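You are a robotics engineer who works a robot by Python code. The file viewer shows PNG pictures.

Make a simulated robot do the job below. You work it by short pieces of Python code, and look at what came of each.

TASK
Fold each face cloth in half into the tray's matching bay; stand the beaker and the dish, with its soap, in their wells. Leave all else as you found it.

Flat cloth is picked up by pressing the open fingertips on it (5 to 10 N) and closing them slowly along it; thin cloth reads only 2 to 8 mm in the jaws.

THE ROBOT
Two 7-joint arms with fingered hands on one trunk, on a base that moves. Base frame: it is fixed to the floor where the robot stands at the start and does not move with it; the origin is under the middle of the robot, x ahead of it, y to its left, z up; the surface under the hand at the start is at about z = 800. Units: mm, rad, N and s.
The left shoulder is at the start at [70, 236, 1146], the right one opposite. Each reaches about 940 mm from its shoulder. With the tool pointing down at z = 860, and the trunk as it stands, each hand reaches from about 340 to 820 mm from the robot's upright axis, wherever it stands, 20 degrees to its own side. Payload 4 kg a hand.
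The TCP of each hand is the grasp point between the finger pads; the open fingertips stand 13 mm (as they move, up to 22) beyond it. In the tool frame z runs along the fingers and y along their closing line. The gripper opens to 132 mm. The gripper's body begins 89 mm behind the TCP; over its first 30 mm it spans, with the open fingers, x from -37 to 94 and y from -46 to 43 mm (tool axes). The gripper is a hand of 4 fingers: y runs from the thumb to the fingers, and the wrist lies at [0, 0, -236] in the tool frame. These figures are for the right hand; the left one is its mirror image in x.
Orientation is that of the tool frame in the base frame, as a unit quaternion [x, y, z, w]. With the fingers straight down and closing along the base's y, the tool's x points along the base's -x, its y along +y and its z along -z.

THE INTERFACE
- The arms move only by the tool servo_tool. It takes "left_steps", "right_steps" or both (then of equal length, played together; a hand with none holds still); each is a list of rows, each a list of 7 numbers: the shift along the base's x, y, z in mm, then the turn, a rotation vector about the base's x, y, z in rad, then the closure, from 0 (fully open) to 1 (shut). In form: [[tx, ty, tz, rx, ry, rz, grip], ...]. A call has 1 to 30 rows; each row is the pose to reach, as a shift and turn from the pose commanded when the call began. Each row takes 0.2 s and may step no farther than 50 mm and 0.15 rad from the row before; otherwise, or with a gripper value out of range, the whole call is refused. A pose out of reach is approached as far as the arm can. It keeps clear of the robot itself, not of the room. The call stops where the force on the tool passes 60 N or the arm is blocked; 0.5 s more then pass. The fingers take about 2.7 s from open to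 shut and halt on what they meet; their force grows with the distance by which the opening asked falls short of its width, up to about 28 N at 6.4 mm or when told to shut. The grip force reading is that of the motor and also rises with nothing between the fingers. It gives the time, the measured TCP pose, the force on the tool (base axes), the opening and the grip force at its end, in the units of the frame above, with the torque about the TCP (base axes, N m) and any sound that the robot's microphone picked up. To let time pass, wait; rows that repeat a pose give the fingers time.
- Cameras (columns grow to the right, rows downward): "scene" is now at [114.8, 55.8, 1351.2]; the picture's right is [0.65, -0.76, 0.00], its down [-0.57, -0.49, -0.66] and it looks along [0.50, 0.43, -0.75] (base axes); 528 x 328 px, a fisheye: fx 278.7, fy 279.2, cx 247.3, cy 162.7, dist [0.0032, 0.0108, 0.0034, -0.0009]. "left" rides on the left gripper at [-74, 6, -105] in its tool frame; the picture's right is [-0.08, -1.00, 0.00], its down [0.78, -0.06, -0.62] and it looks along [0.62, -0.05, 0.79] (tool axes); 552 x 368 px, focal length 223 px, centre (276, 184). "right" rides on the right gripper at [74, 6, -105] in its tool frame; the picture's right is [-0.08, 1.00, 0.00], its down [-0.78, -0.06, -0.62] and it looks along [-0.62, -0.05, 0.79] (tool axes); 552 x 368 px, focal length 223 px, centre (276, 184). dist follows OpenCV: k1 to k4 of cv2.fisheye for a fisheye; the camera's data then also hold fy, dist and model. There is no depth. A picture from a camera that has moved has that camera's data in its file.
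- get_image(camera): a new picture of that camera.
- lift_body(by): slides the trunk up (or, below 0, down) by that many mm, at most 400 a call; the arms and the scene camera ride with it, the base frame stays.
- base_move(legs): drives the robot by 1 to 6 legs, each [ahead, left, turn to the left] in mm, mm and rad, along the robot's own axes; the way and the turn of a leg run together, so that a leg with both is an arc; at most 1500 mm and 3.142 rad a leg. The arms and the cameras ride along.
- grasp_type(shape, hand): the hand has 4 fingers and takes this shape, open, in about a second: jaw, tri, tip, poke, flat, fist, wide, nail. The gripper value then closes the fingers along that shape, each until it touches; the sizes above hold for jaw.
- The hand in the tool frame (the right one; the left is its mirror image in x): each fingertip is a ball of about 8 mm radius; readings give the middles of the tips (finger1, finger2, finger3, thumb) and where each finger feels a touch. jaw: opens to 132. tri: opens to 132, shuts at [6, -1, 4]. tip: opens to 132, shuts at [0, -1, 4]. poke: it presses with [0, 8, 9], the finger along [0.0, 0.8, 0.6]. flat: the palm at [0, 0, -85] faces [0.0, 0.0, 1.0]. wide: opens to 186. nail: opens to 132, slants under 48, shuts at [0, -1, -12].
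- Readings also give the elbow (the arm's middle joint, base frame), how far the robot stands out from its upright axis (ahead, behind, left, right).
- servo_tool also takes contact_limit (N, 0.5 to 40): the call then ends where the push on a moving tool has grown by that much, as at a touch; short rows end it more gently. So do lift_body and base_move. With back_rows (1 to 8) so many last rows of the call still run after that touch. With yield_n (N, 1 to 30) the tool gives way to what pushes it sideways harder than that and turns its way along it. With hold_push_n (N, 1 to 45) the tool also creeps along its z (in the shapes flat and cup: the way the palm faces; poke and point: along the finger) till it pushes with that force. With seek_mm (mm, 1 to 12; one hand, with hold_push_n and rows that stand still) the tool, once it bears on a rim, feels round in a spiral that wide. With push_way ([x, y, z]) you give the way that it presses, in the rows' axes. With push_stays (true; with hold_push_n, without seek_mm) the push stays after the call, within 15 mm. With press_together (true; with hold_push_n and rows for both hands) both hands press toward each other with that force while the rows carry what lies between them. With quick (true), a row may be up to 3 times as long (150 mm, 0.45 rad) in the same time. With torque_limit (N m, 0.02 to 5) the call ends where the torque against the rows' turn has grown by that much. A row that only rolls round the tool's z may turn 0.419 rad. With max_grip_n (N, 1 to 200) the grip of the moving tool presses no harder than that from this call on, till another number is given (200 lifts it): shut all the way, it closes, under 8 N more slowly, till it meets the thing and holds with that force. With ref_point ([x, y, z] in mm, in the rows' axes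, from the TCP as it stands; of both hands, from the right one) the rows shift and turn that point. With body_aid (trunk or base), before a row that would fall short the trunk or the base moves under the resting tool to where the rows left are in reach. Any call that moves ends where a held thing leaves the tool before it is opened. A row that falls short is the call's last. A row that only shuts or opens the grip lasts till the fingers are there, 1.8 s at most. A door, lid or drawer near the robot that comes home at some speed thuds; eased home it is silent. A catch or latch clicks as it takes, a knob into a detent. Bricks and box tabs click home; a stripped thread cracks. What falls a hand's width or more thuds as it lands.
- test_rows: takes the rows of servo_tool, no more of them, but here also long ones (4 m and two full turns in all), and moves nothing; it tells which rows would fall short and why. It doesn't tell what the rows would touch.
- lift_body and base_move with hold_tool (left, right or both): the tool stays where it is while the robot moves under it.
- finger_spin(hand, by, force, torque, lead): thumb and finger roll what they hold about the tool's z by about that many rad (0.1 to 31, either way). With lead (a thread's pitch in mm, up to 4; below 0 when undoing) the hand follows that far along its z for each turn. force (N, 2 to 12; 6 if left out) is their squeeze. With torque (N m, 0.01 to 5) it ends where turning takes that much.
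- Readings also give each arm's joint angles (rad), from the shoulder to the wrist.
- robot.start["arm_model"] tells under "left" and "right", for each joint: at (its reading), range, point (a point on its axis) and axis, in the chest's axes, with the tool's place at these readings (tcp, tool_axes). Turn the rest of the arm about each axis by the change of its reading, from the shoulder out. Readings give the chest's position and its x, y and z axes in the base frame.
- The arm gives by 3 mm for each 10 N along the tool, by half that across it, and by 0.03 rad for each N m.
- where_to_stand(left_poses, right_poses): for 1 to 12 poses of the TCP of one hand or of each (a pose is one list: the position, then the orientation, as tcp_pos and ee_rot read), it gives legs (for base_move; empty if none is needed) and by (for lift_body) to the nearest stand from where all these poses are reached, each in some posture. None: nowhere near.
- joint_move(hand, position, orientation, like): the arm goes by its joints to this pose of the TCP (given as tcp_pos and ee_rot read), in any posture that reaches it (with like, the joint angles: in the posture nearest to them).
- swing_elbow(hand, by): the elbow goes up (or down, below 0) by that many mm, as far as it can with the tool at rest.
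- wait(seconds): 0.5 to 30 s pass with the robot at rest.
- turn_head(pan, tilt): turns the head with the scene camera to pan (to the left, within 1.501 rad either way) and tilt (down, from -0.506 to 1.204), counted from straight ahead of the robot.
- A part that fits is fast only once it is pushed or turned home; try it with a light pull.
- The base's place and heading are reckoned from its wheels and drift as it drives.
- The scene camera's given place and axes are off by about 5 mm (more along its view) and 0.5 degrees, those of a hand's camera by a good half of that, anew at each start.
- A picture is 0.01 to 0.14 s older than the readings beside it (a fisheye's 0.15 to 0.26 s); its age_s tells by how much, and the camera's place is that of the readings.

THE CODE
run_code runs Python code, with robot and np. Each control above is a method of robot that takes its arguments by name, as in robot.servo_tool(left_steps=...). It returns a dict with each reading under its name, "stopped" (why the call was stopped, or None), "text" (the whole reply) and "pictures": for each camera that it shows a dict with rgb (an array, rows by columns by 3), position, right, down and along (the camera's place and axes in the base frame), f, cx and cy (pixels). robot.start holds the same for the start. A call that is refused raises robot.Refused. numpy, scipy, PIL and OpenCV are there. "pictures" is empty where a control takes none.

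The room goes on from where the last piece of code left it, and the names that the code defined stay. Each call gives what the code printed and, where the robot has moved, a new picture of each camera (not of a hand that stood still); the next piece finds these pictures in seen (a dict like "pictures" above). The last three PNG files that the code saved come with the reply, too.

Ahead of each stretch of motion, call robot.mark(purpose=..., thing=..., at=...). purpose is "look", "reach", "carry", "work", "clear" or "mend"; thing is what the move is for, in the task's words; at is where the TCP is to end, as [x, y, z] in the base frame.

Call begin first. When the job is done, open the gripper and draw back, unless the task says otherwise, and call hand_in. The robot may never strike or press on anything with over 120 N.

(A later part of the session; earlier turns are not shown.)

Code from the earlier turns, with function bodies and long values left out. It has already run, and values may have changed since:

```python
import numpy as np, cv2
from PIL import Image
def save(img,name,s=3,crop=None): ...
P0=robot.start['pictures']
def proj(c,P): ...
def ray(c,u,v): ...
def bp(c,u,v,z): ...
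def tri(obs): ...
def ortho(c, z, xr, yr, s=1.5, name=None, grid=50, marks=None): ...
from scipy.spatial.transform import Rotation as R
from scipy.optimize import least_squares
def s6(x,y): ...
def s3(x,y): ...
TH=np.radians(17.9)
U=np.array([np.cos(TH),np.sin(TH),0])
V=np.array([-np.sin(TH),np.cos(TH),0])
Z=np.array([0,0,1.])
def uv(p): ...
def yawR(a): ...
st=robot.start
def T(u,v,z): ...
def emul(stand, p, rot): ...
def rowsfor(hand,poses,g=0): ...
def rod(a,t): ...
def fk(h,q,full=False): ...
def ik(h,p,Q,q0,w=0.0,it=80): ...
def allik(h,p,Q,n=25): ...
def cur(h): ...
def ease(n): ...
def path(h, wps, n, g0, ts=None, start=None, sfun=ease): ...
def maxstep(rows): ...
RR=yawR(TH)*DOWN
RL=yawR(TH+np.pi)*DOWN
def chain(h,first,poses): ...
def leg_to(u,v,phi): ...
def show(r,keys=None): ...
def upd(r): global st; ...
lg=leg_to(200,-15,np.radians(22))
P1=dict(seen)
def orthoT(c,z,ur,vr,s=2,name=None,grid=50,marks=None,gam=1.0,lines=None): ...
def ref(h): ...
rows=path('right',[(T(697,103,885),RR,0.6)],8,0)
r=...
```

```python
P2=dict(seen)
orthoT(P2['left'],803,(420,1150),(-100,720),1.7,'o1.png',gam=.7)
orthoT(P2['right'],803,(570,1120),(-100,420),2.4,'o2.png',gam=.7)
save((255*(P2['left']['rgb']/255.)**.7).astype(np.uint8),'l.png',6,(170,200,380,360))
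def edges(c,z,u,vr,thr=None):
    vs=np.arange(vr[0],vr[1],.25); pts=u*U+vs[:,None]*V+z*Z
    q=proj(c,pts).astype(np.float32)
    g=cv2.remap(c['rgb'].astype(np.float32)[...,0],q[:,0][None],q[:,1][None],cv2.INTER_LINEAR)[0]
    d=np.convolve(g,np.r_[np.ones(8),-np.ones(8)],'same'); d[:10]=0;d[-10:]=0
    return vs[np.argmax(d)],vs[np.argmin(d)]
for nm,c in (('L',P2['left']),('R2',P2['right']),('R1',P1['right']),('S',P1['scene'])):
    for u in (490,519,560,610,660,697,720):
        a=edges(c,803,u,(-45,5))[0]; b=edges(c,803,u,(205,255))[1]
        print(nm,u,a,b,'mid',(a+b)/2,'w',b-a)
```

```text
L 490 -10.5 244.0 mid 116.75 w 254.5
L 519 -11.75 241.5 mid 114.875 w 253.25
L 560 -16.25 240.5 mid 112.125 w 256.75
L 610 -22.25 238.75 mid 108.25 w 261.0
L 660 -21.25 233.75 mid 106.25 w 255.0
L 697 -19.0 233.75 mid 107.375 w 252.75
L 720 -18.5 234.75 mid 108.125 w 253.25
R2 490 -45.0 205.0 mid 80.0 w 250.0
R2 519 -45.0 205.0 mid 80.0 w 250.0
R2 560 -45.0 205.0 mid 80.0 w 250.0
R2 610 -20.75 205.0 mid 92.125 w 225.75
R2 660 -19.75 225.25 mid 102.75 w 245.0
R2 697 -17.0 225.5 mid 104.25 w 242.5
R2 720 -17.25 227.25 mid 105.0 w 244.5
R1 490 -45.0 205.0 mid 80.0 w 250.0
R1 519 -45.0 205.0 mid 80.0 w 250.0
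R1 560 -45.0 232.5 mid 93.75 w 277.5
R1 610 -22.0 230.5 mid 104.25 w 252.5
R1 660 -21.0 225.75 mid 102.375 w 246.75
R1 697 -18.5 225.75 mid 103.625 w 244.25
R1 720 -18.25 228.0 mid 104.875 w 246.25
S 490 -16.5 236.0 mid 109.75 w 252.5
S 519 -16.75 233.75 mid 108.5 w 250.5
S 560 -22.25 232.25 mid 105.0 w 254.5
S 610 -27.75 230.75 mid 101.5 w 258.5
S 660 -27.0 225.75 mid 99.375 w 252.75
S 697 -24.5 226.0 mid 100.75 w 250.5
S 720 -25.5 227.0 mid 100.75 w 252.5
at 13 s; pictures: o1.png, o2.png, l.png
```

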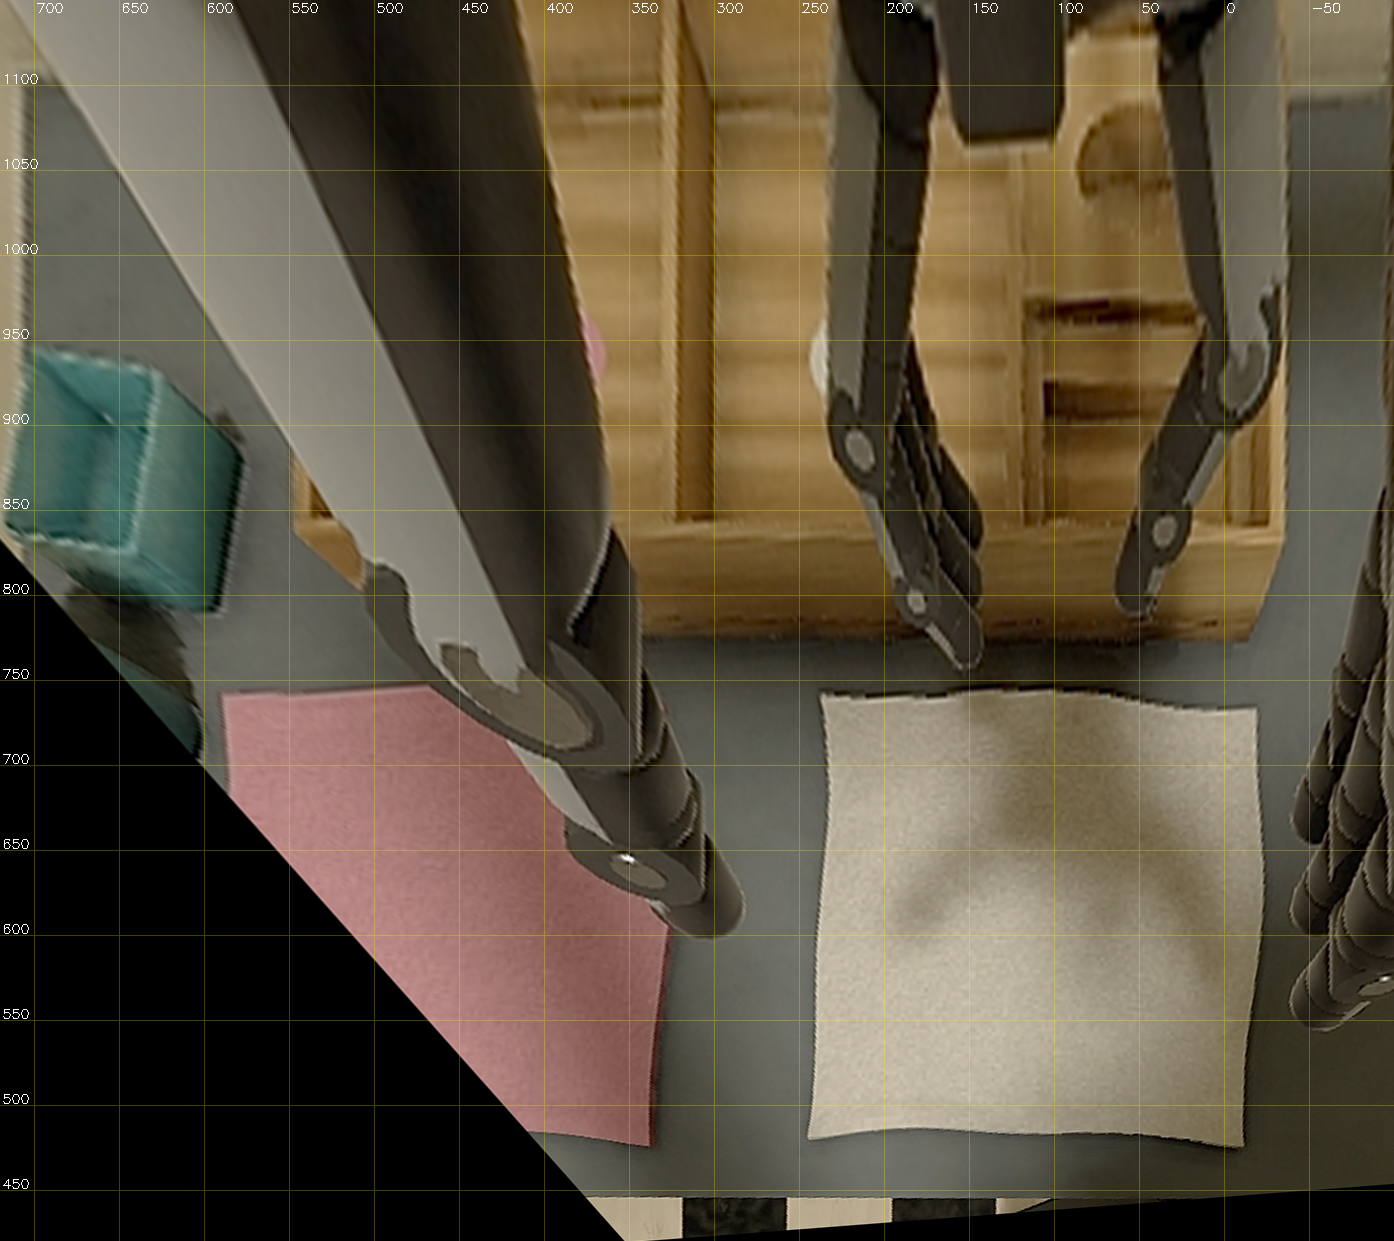

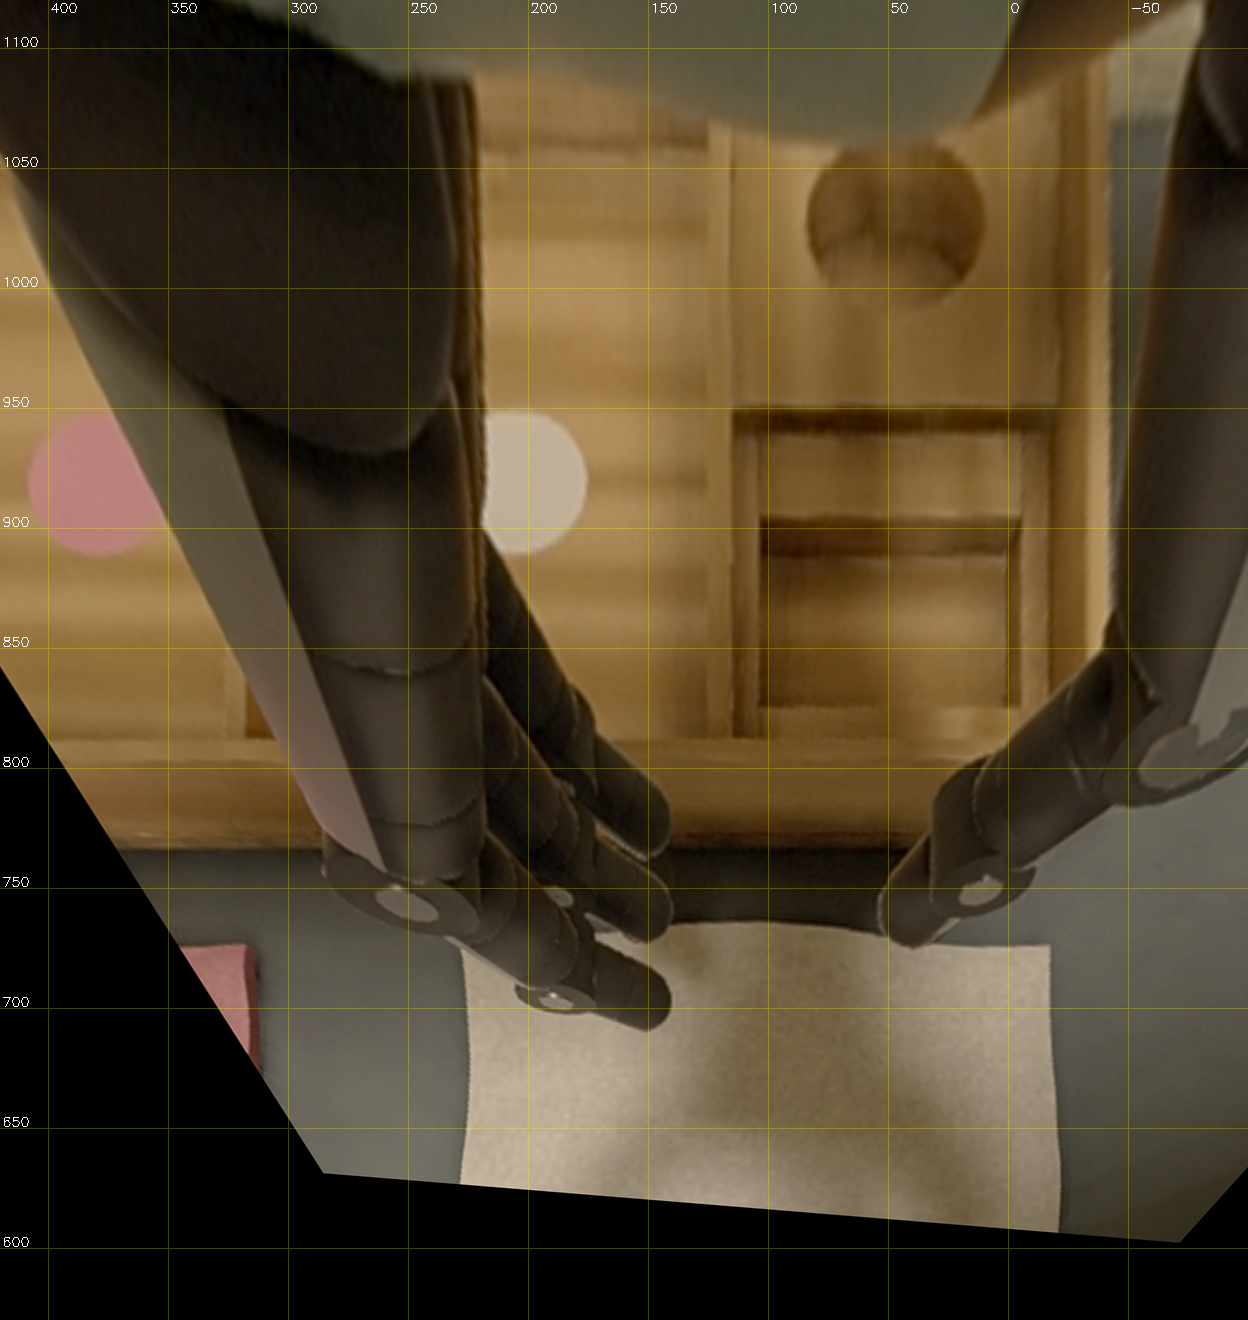

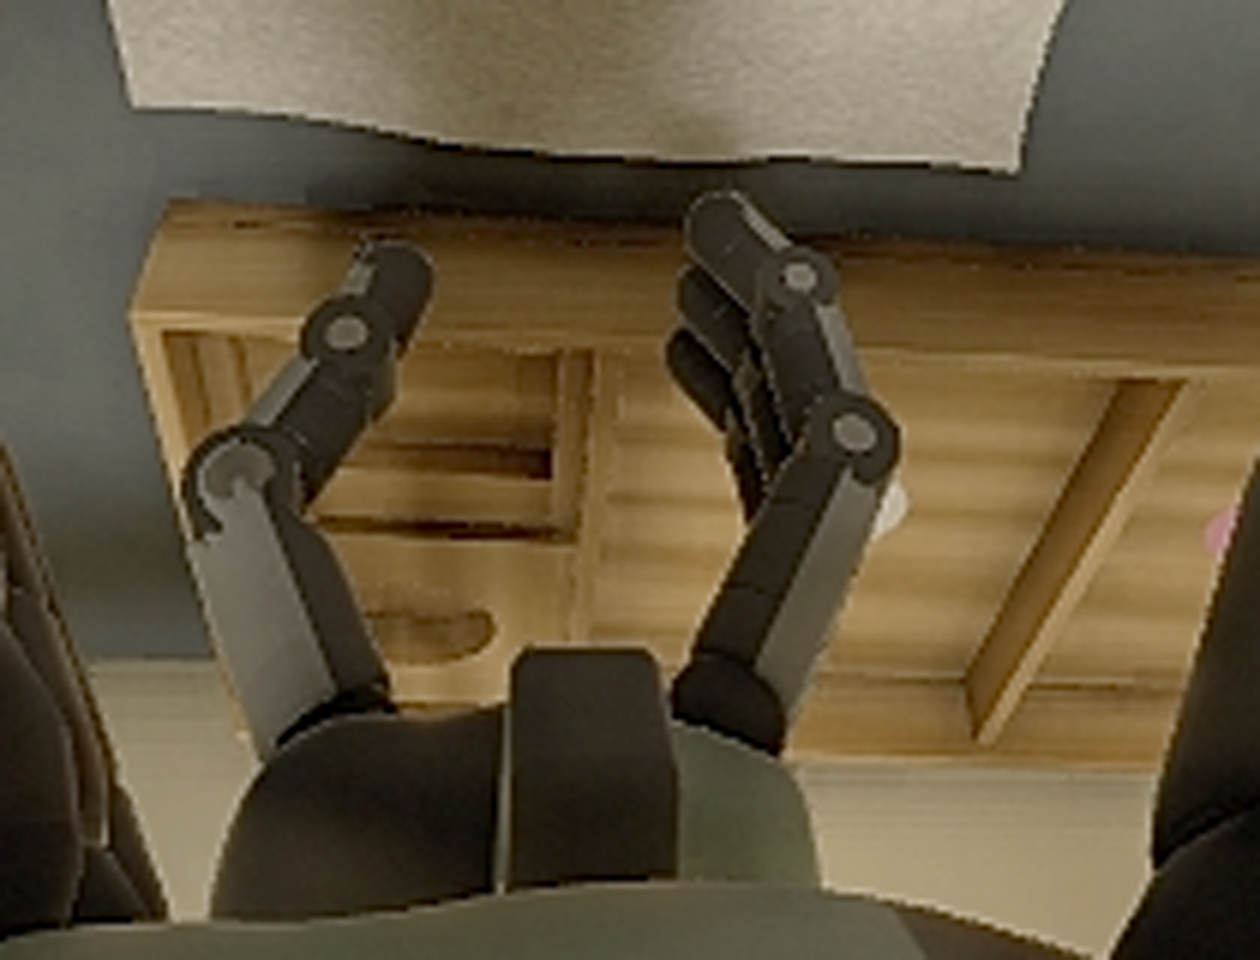

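```python
def tips(h,s=None):
    s=s or st
    return np.array(s[h+'_tcp_pos'])+R.from_quat(s[h+'_ee_rot']).apply(np.array(s[h+'_fingertips']))
def overlay(c,pts,name,s=4,crop=None,rad=8,gam=.5,lines=None):
    img=(255*(c['rgb']/255.)**gam).astype(np.uint8)
    x0,y0=(crop[0],crop[1]) if crop else (0,0)
    if crop: img=img[crop[1]:crop[3],crop[0]:crop[2]]
    im=cv2.resize(np.ascontiguousarray(img),None,fx=s,fy=s,interpolation=cv2.INTER_CUBIC)
    def px(P):
        q=proj(c,P); return ((q-[x0,y0]+.5)*s-.5)
    for p in pts:
        d=p-c['position']; d/=np.linalg.norm(d); a=np.cross(d,[0.3,0.5,1]);a/=np.linalg.norm(a);b=np.cross(d,a)
        t=np.linspace(0,2*np.pi,40)[:,None]
        q=px(p+rad*(np.cos(t)*a+np.sin(t)*b))
        if np.isfinite(q).all(): cv2.polylines(im,[q.round().astype(np.int32)],True,(0,255,0),1)
    for ln in (lines or []):
        q=px(np.array(ln))
        if np.isfinite(q).all(): cv2.polylines(im,[q.round().astype(np.int32)],False,(0,255,255),1)
    Image.fromarray(im).save(name)
st2_=dict(st)
overlay(P2['right'],tips('right'),'a.png',5,(170,80,430,240))
overlay(P2['left'],np.vstack([tips('left'),tips('right')]),'b.png',4,(80,80,470,290))
```

```text
at 13 s; pictures: a.png, b.png
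```

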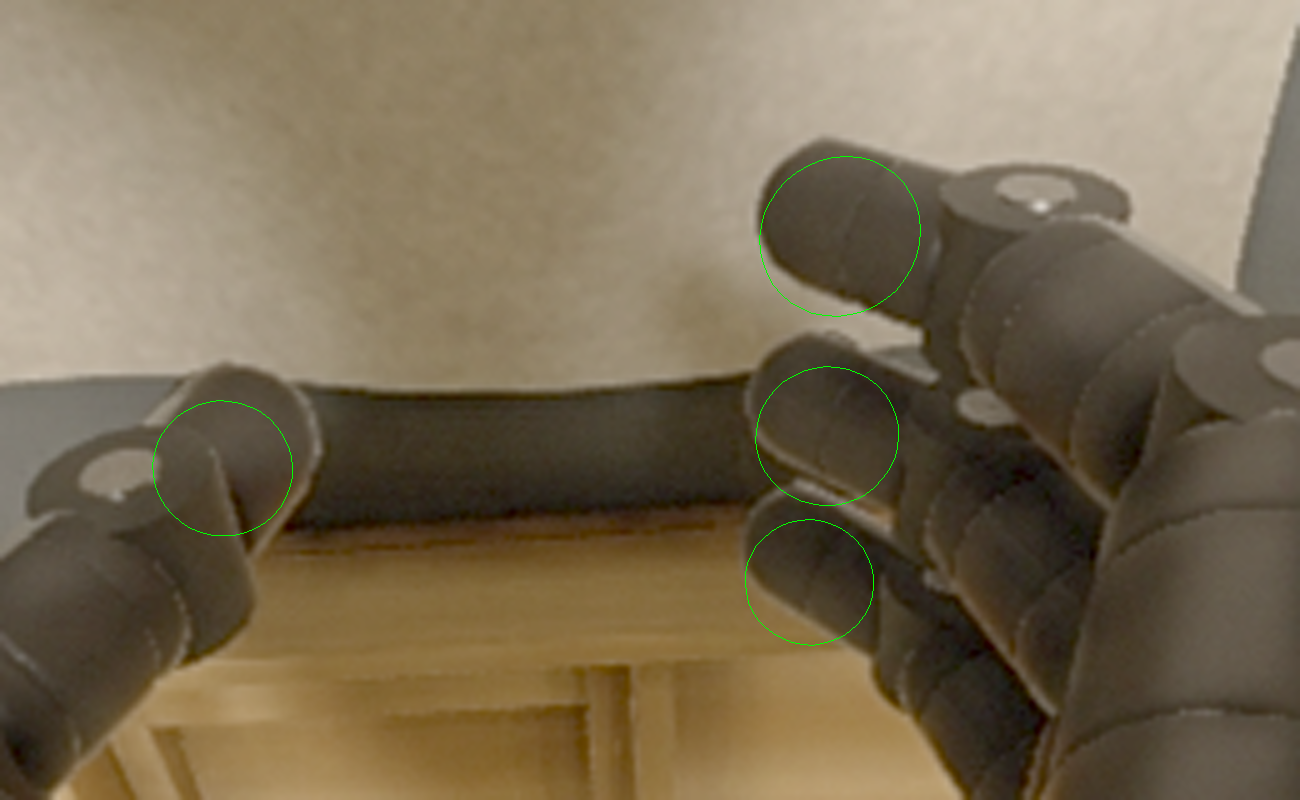

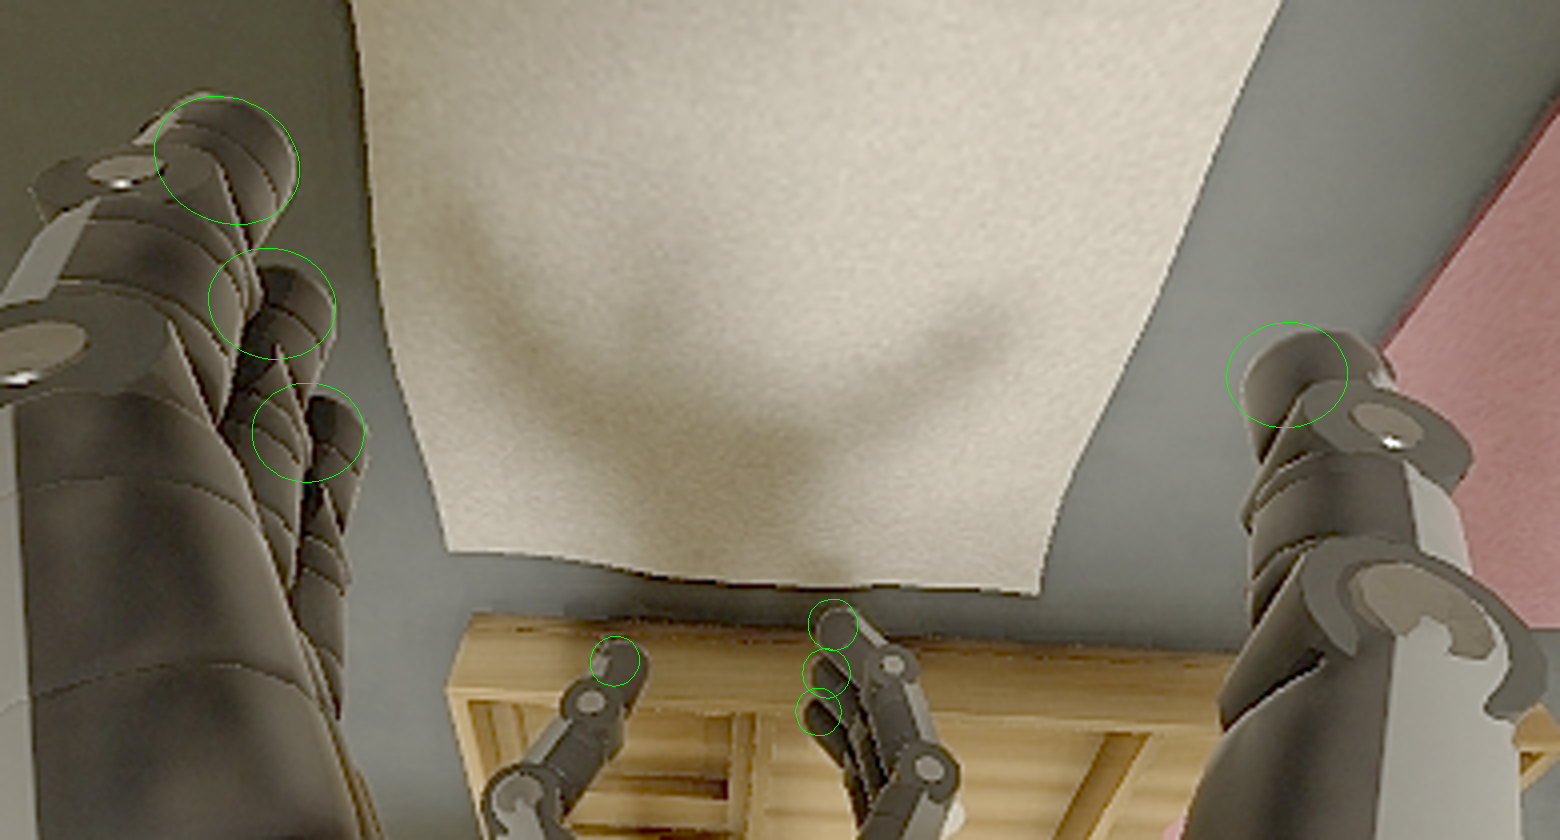

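```python
def o17(c,col,row): return proj(c,T(1150-row/1.7,720-col/1.7,803))
def o24(c,col,row): return proj(c,T(1120-row/2.4,420-col/2.4,803))
OBS=[] # (camname, pic, standid, pointname or fixed xyz, pixel, sigma)
def add(n,c,sid,d,f,sg=.6):
    for k,v in d.items(): OBS.append((n,c,sid,k,np.array(f(c,*v)),sg))
add('scene',P1['scene'],1,dict(wFL=(836,701),wFR=(1267,712),wNR=(1253,1151),wNL=(821,1141),pFL=(251,702),pFR=(681,710),pNR=(668,1146),pNL=(238,1136),wdot=(876,368),tFRt=(1272,583),tBRt=(1276,33),tBLt=(380,35)),o17,.7)
add('right',P1['right'],1,dict(wFL=(836,711),wFR=(1256,720),pFR=(683,719),pdot=(580,391),wdot=(876,390),tFLt=(378,594),tFRt=(1306,590),tFLb=(432,650),tFRb=(1246,650),tBLt=(378,40),tBRt=(1307,38),tFLi=(392,577),tFRi=(1292,576)),o17)
add('left',P2['left'],1,dict(wFL=(820,694),wFR=(1257,710),wNR=(1244,1148),wNL=(807,1138),pFL=(222,695),pNR=(654,1146),tFRb=(1249,640),tFRt=(1284,541),tFRi=(1269,524),tFLt=(293,532),tFLi=(309,517)),o17)
add('right',P2['right'],1,dict(wFR=(1050,945),pFR=(247,944),wdot=(515,483),pdot=(99,483)),o24)
add('scene',P0['scene'],0,dict(wNR=(1376,1124),wFL=(1015,541),wNL=(775,920),pNL=(168,707),pNR=(584,866),pFR=(848,509),pFL=(455,410),pdot=(890,295),wdot=(1168,357),tFLt=(630,349),tBLt=(855,130),tBRt=(1585,285)),lambda c,x,y:s6(x,y),.8)
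add('right',P0['right'],0,dict(wNR=(932,187),wFL=(1518,493),wFR=(1043,618),tFRb=(1061,661),tFRt=(1075,706)),lambda c,x,y:s3(x,y))
add('left',P0['left'],0,dict(pNL=(952,141)),lambda c,x,y:s3(x,y))
for p,d in zip(tips('right',st2_),[(-.5,-5.5),(-1.5,-6.2),(-.5,-6),(4,-6)]): OBS.append(('right',P2['right'],1,p,proj(P2['right'],p)+d,1.6))
for p,d in zip(tips('left',st2_),[(0,.5),(0,3.5),(.5,3),(4,3)]): OBS.append(('left',P2['left'],1,p,proj(P2['left'],p)+d,1.6))
for p in tips('right',st2_)[[0,3]]: OBS.append(('left',P2['left'],1,p,proj(P2['left'],p)+(1.5,2),1.2))
CAL={k:np.zeros(6) for k in ('scene','left','right')}
def corr(c,x,od=None):
    B=np.array([c['right'],c['down'],c['along']]).T
    B2=B@R.from_rotvec(x[3:]).as_matrix(); pos=c['position']+B@x[:3]
    if od is not None:
        Q=yawR(od[2]).as_matrix(); ctr=T(600,200,0); B2=Q@B2; pos=Q@(pos-ctr)+ctr+[od[0],od[1],0]
    return {**c,'position':pos,'right':B2[:,0],'down':B2[:,1],'along':B2[:,2]}
def BA(OBS,ref=1,extra=None,verbose=True):
    names=sorted({o[3] for o in OBS if isinstance(o[3],str)}); sids=sorted({o[2] for o in OBS}-{ref})
    X0=[]
    for n in names:
        o=[o for o in OBS if isinstance(o[3],str) and o[3]==n][0]; X0.append(bp(o[1],*o[4],810))
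    cams=['scene','left','right']; no=18+3*len(sids)
    def unp(x): return {c:x[6*i:6*i+6]*[1,1,1,.001,.001,.001] for i,c in enumerate(cams)},{s:x[18+3*i:21+3*i]*[1,1,.001] for i,s in enumerate(sids)},{n:x[no+3*i:no+3*i+3] for i,n in enumerate(names)}
    def f(x):
        C,O,Pn=unp(x); res=[]
        for n,c,sid,k,px,sg in OBS:
            if isinstance(k,str): res+=list((proj(corr(c,C[n],O.get(sid)),Pn[k])-px)/sg)
            else: res+=list((proj(corr(c,C[n]),k)-px)/sg)
        for c in cams:
            k=1 if c=='scene' else .6
            res+=list(C[c]/(k*np.array([5,5,7,.009,.009,.009])))
        for s in sids: res+=list(O[s]/[8,8,.015])
        cl=[n for n in names if n[0] in 'wp' and n[1] in 'FN']
        res+=[(Pn[n][2]-Pn[cl[0]][2])/.3 for n in cl[1:]]
        tt=[n for n in names if n[0]=='t' and n[-1] in 'ti']
        res+=[(Pn[n][2]-Pn[tt[0]][2])/.5 for n in tt[1:]]
        res+=[(Pn['wdot'][2]-Pn['pdot'][2])/.3]
        res+=[(Pn[n][2]-Pn[cl[0]][2]+2)/1.5 for n in ('tFLb','tFRb')]
        if extra: res+=extra(Pn)
        return np.nan_to_num(np.array(res),nan=50)
    s=least_squares(f,np.r_[np.zeros(no),np.ravel(X0)],loss='soft_l1',f_scale=2)
    C,O,Pn=unp(s.x)
    if verbose:
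        print('rms',np.sqrt(np.mean(s.fun**2)))
        for c in C: print(c,C[c][:3],np.degrees(C[c][3:]))
        for k in O: print('odo',k,O[k][:2],np.degrees(O[k][2]))
        for n in names: print(n,uv(Pn[n]))
    return C,O,Pn
CAL,ODO,PT=BA(OBS)
```

```text
rms 0.4705770384795948
scene [ 0.31 -1.46  8.67] [-0.14 -0.25  0.16]
left [ 0.07 -1.49  2.9 ] [-0.   -0.55 -0.03]
right [-0.53  3.37 -3.87] [-0.17  0.    0.18]
odo 0 [ 1.99 -2.58] -0.537959850627535
pFL [733.7 568.  806.2]
pFR [729.5 319.4 806.3]
pNL [483.7 576.6 806.2]
pNR [477.  326.2 806.2]
pdot [921.1 378.4 809.2]
tBLt [1067.2  467.5  840.5]
tBRt [1065.1  -19.9  840.5]
tFLb [773.3 469.8 804.2]
tFLi [782.8 462.3 840.6]
tFLt [774.6 469.7 840.6]
tFRb [772.  -17.3 803.3]
tFRi [781.5 -10.6 840.6]
tFRt [773.8 -18.2 840.4]
wFL [734.3 229.9 806.3]
wFR [727.8 -19.9 806.1]
wNL [481.  239.  806.2]
wNR [474.4 -11.5 806.2]
wdot [920.6 204.6 809.2]
at 13 s; pictures: none, as the robot has not moved
```

```python
def C(n,pics=None):
    return corr((pics or seen)[n],CAL[n])
a=np.radians(-1.9)
RRw=yawR(a)*RR; RLw=yawR(a)*RL
Lr=path('left',[(T(520,111,826),RLw,0.6)],10,0)
Lr=np.array(Lr); Lr[:,6]=np.minimum(0.6,0.075*np.arange(1,11)); Lr=Lr.tolist()
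Rr=path('right',[(T(700,107,826),RRw,0.6)],10,0.6)
r=upd(robot.servo_tool(left_steps=Lr,right_steps=Rr)); print(ref('left'),ref('right')); show(r,['force','width','tips'])
P3=r['pictures']; st3=dict(st)
hold=[[0,0,0,0,0,0,0.6]]*6
r=upd(robot.servo_tool(left_steps=hold,right_steps=hold,hold_push_n=7)); print(ref('left'),ref('right')); print(r['text'])
```

```text
[521.3 111.4 826.6] [701.1 108.5 826.9]
stopped: None t 16.1
  left_contact_force [-0.4, -0.1, 1.3]
  left_grip_width 52.3
  left_grasp_force 0.0
  left_fingertips [[-22.3, 33.8, 4.9], [0.4, 33.7, 5.5], [23.4, 34.2, 5.2], [-0.5, -36.1, 2.4]]
  right_contact_force [-0.1, 0.0, 0.2]
  right_grip_width 51.9
  right_grasp_force 0.1
  right_fingertips [[23.5, 34.0, 5.4], [-0.4, 34.5, 4.2], [-22.9, 34.2, 4.3], [0.1, -36.2, 4.6]]
[520.5 110.6 815.8] [701.2 107.4 816.6]
time_s: 17.8
left_tcp_pos: [461.3, 265.2, 815.8]
left_ee_rot: [0.99, 0.139, 0.0, 0.001]
left_contact_force: [0.9, 1.5, 4.9]
left_mean force: [0.31, 0.31, 1.98]
left_moment: [-0.1, -0.04, 0.07]
left_grip_width: 52.9
left_grasp_force: 0.0
left_shape: jaw
left_fingertips: [[-22.3, 33.8, 4.9], [0.4, 33.7, 5.5], [23.4, 34.2, 5.2], [-0.5, -36.1, 2.4]]
left_joint angles: [1.937, 0.103, -1.963, 2.171, -1.08, 0.11, 1.613]
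left_elbow: [346.3, 489.0, 1260.3]
right_tcp_pos: [634.3, 317.7, 816.6]
right_ee_rot: [-0.142, 0.99, 0.001, 0.002]
right_contact_force: [0.6, -0.4, 8.3]
right_mean force: [-0.13, -0.12, 2.85]
right_moment: [0.1, 0.0, -0.01]
right_grip_width: 51.8
right_grasp_force: 0.0
right_shape: jaw
right_fingertips: [[23.5, 34.0, 5.4], [-0.4, 34.5, 4.2], [-22.9, 34.2, 4.3], [0.1, -36.2, 4.6]]
right_joint angles: [1.901, 0.302, -2.068, 1.765, -1.122, 0.227, 1.845]
right_elbow: [698.6, 60.7, 1243.6]
left joints allow a turn about the tool's z of: [4.712, -1.396]
right joints allow a turn about the tool's z of: [1.222, -5.061]
trunk travel left (down, up): [-625.0, 315.0]
robot x, y, heading: [192.4, 46.3, 0.695]
stands out: [567.0, 288.0, 323.0, 385.0]
chest position: [196.3, 49.9, 1145.2]
chest axes: [[0.7705, 0.6375, -0.0028], [-0.6375, 0.7705, 0.0003], [0.0023, 0.0016, 1.0]]
head pan, tilt: [0.0, 0.85]
at 18 s; pictures: scene, right, left
```

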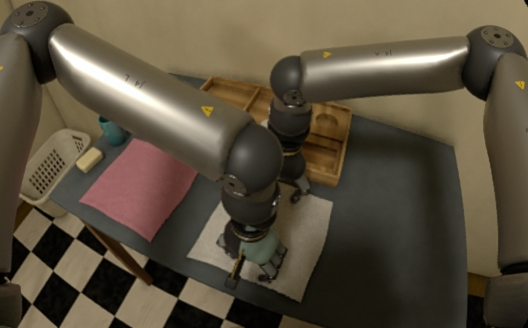

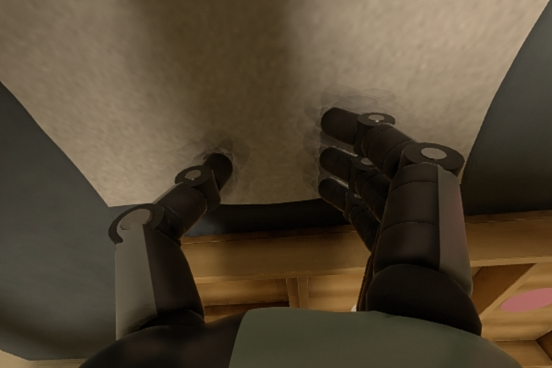

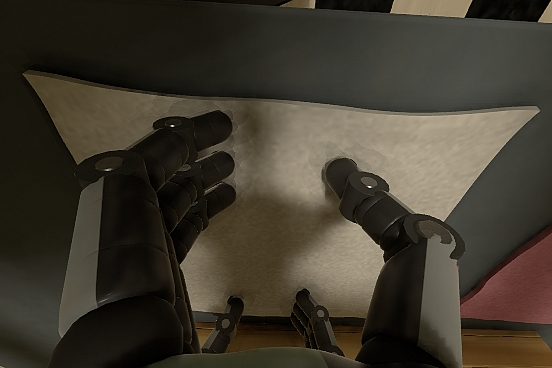

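```python
robot.mark(purpose='work',thing='white face cloth',at=list(map(float,T(701,107,816))))
gs=[0.6]+list(np.linspace(0.6,1,13)[1:])+[1,1]
rows=[[0,0,0,0,0,0,float(g)] for g in gs]
r=upd(robot.servo_tool(left_steps=rows,right_steps=rows,hold_push_n=8)); print(ref('left'),ref('right')); print(r['text'])
def big(n,name,s=3,crop=None,gam=.6,pics=None):
    save((255*((pics or seen)[n]['rgb']/255.)**gam).astype(np.uint8),name,s,crop)
big('left','a.png',pics=r['pictures']);big('right','b.png',pics=r['pictures'])
```

```text
[521.4 108.7 815.9] [700.7 109.5 813. ]
time_s: 24.9
left_tcp_pos: [462.7, 263.7, 815.9]
left_ee_rot: [0.99, 0.138, 0.0, -0.001]
left_contact_force: [-0.3, -1.6, 7.0]
left_mean force: [0.55, -0.67, 7.56]
left_moment: [-0.11, 0.01, -0.06]
left_grip_width: 5.7
left_grasp_force: 27.8
left_shape: jaw
left_fingertips: [[-22.8, -0.1, 1.0], [0.0, 13.8, 3.9], [22.8, 5.8, 1.7], [0.2, -4.7, -0.4]]
left_joint angles: [1.932, 0.101, -1.965, 2.168, -1.082, 0.106, 1.604]
left_elbow: [346.9, 488.0, 1257.3]
right_tcp_pos: [633.1, 319.6, 813.0]
right_ee_rot: [-0.14, 0.99, 0.002, 0.002]
right_contact_force: [-0.5, 1.2, 6.8]
right_mean force: [-0.21, 0.71, 7.51]
right_moment: [0.12, 0.04, -0.05]
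right_grip_width: 6.6
right_grasp_force: 27.9
right_shape: jaw
right_fingertips: [[22.5, 5.5, 1.3], [-0.2, 13.4, 4.3], [-22.9, -0.5, 0.9], [0.7, -5.8, 0.2]]
right_joint angles: [1.892, 0.302, -2.066, 1.761, -1.122, 0.222, 1.845]
right_elbow: [696.9, 59.9, 1241.3]
left joints allow a turn about the tool's z of: [4.712, -1.396]
right joints allow a turn about the tool's z of: [1.222, -5.061]
trunk travel left (down, up): [-625.0, 315.0]
robot x, y, heading: [192.4, 46.3, 0.695]
stands out: [560.0, 288.0, 322.0, 385.0]
chest position: [197.0, 50.7, 1145.7]
chest axes: [[0.7704, 0.6375, -0.0026], [-0.6375, 0.7704, 0.0003], [0.0021, 0.0014, 1.0]]
head pan, tilt: [0.0, 0.85]
at 25 s; pictures: scene, right, left, a.png, b.png
```

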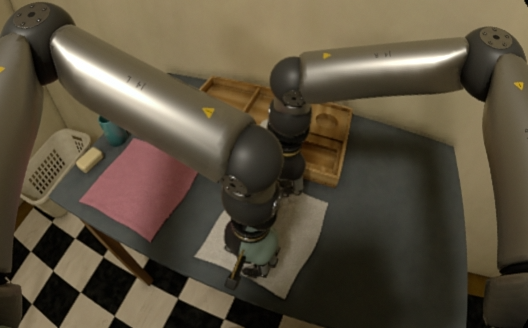

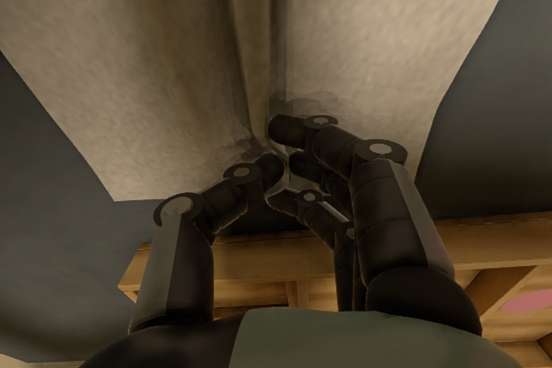

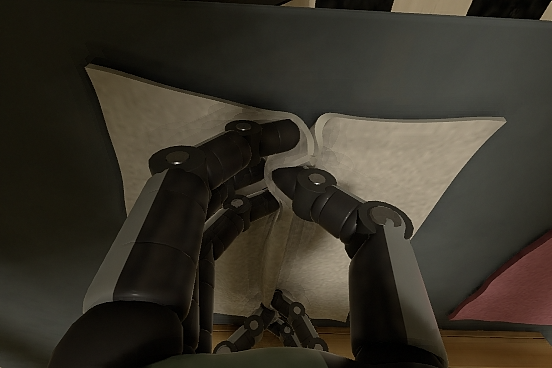

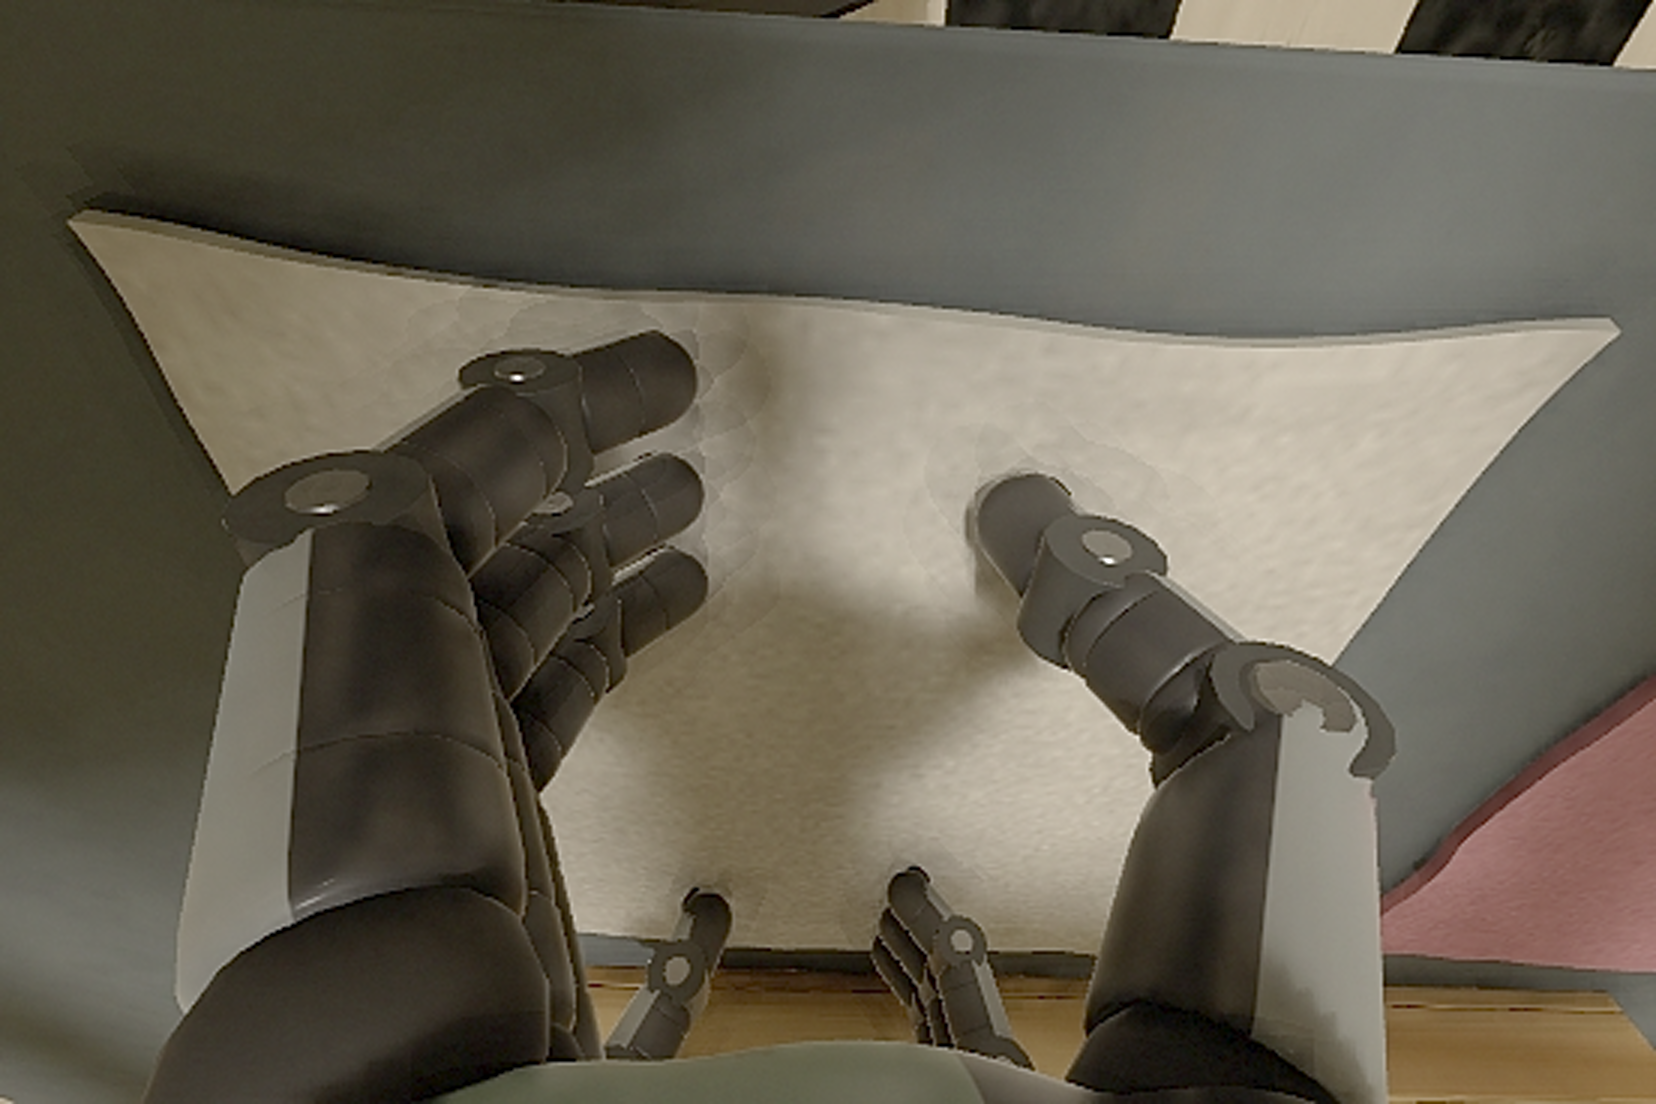

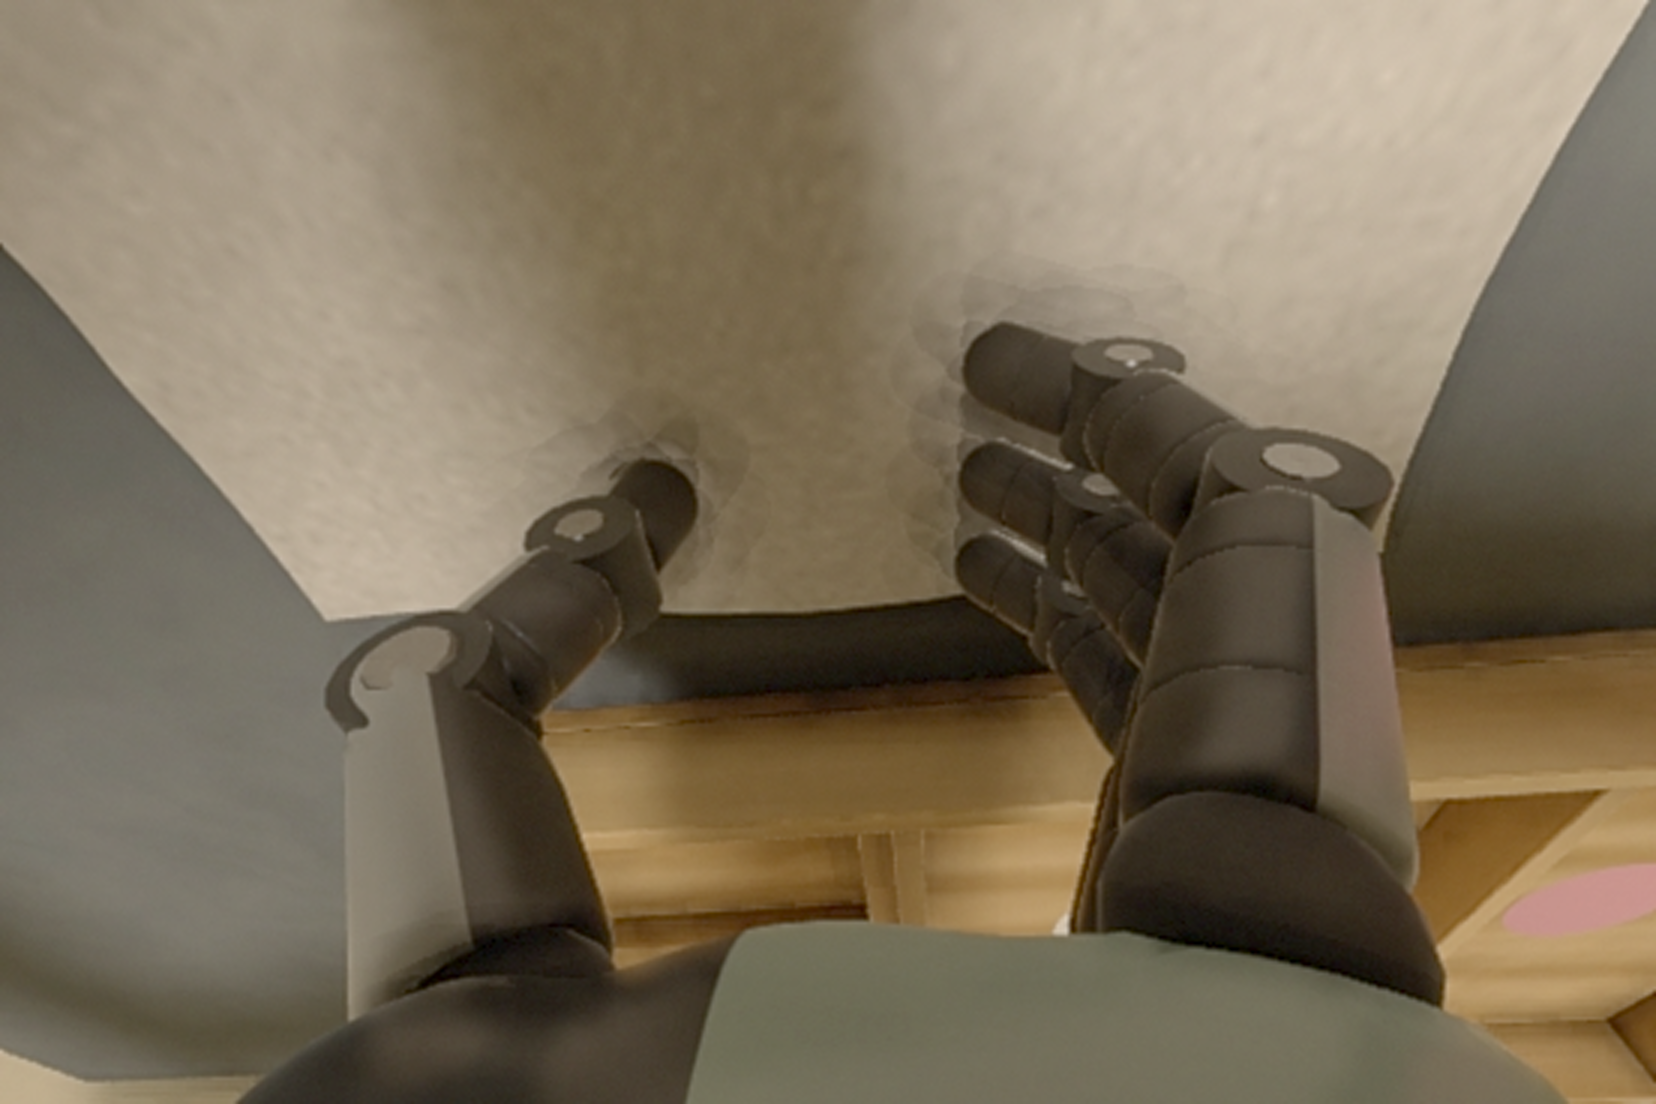

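```python
P4=dict(seen)
ims=[orthoT(C(n),806,(450,780),(-50,270),2,gam=.6) for n in ('left','right','scene')]
Image.fromarray(np.hstack(ims)).save('o.png')
big('left','a.png',5,(140,70,440,360))
```

```text
at 25 s; pictures: o.png, a.png
```

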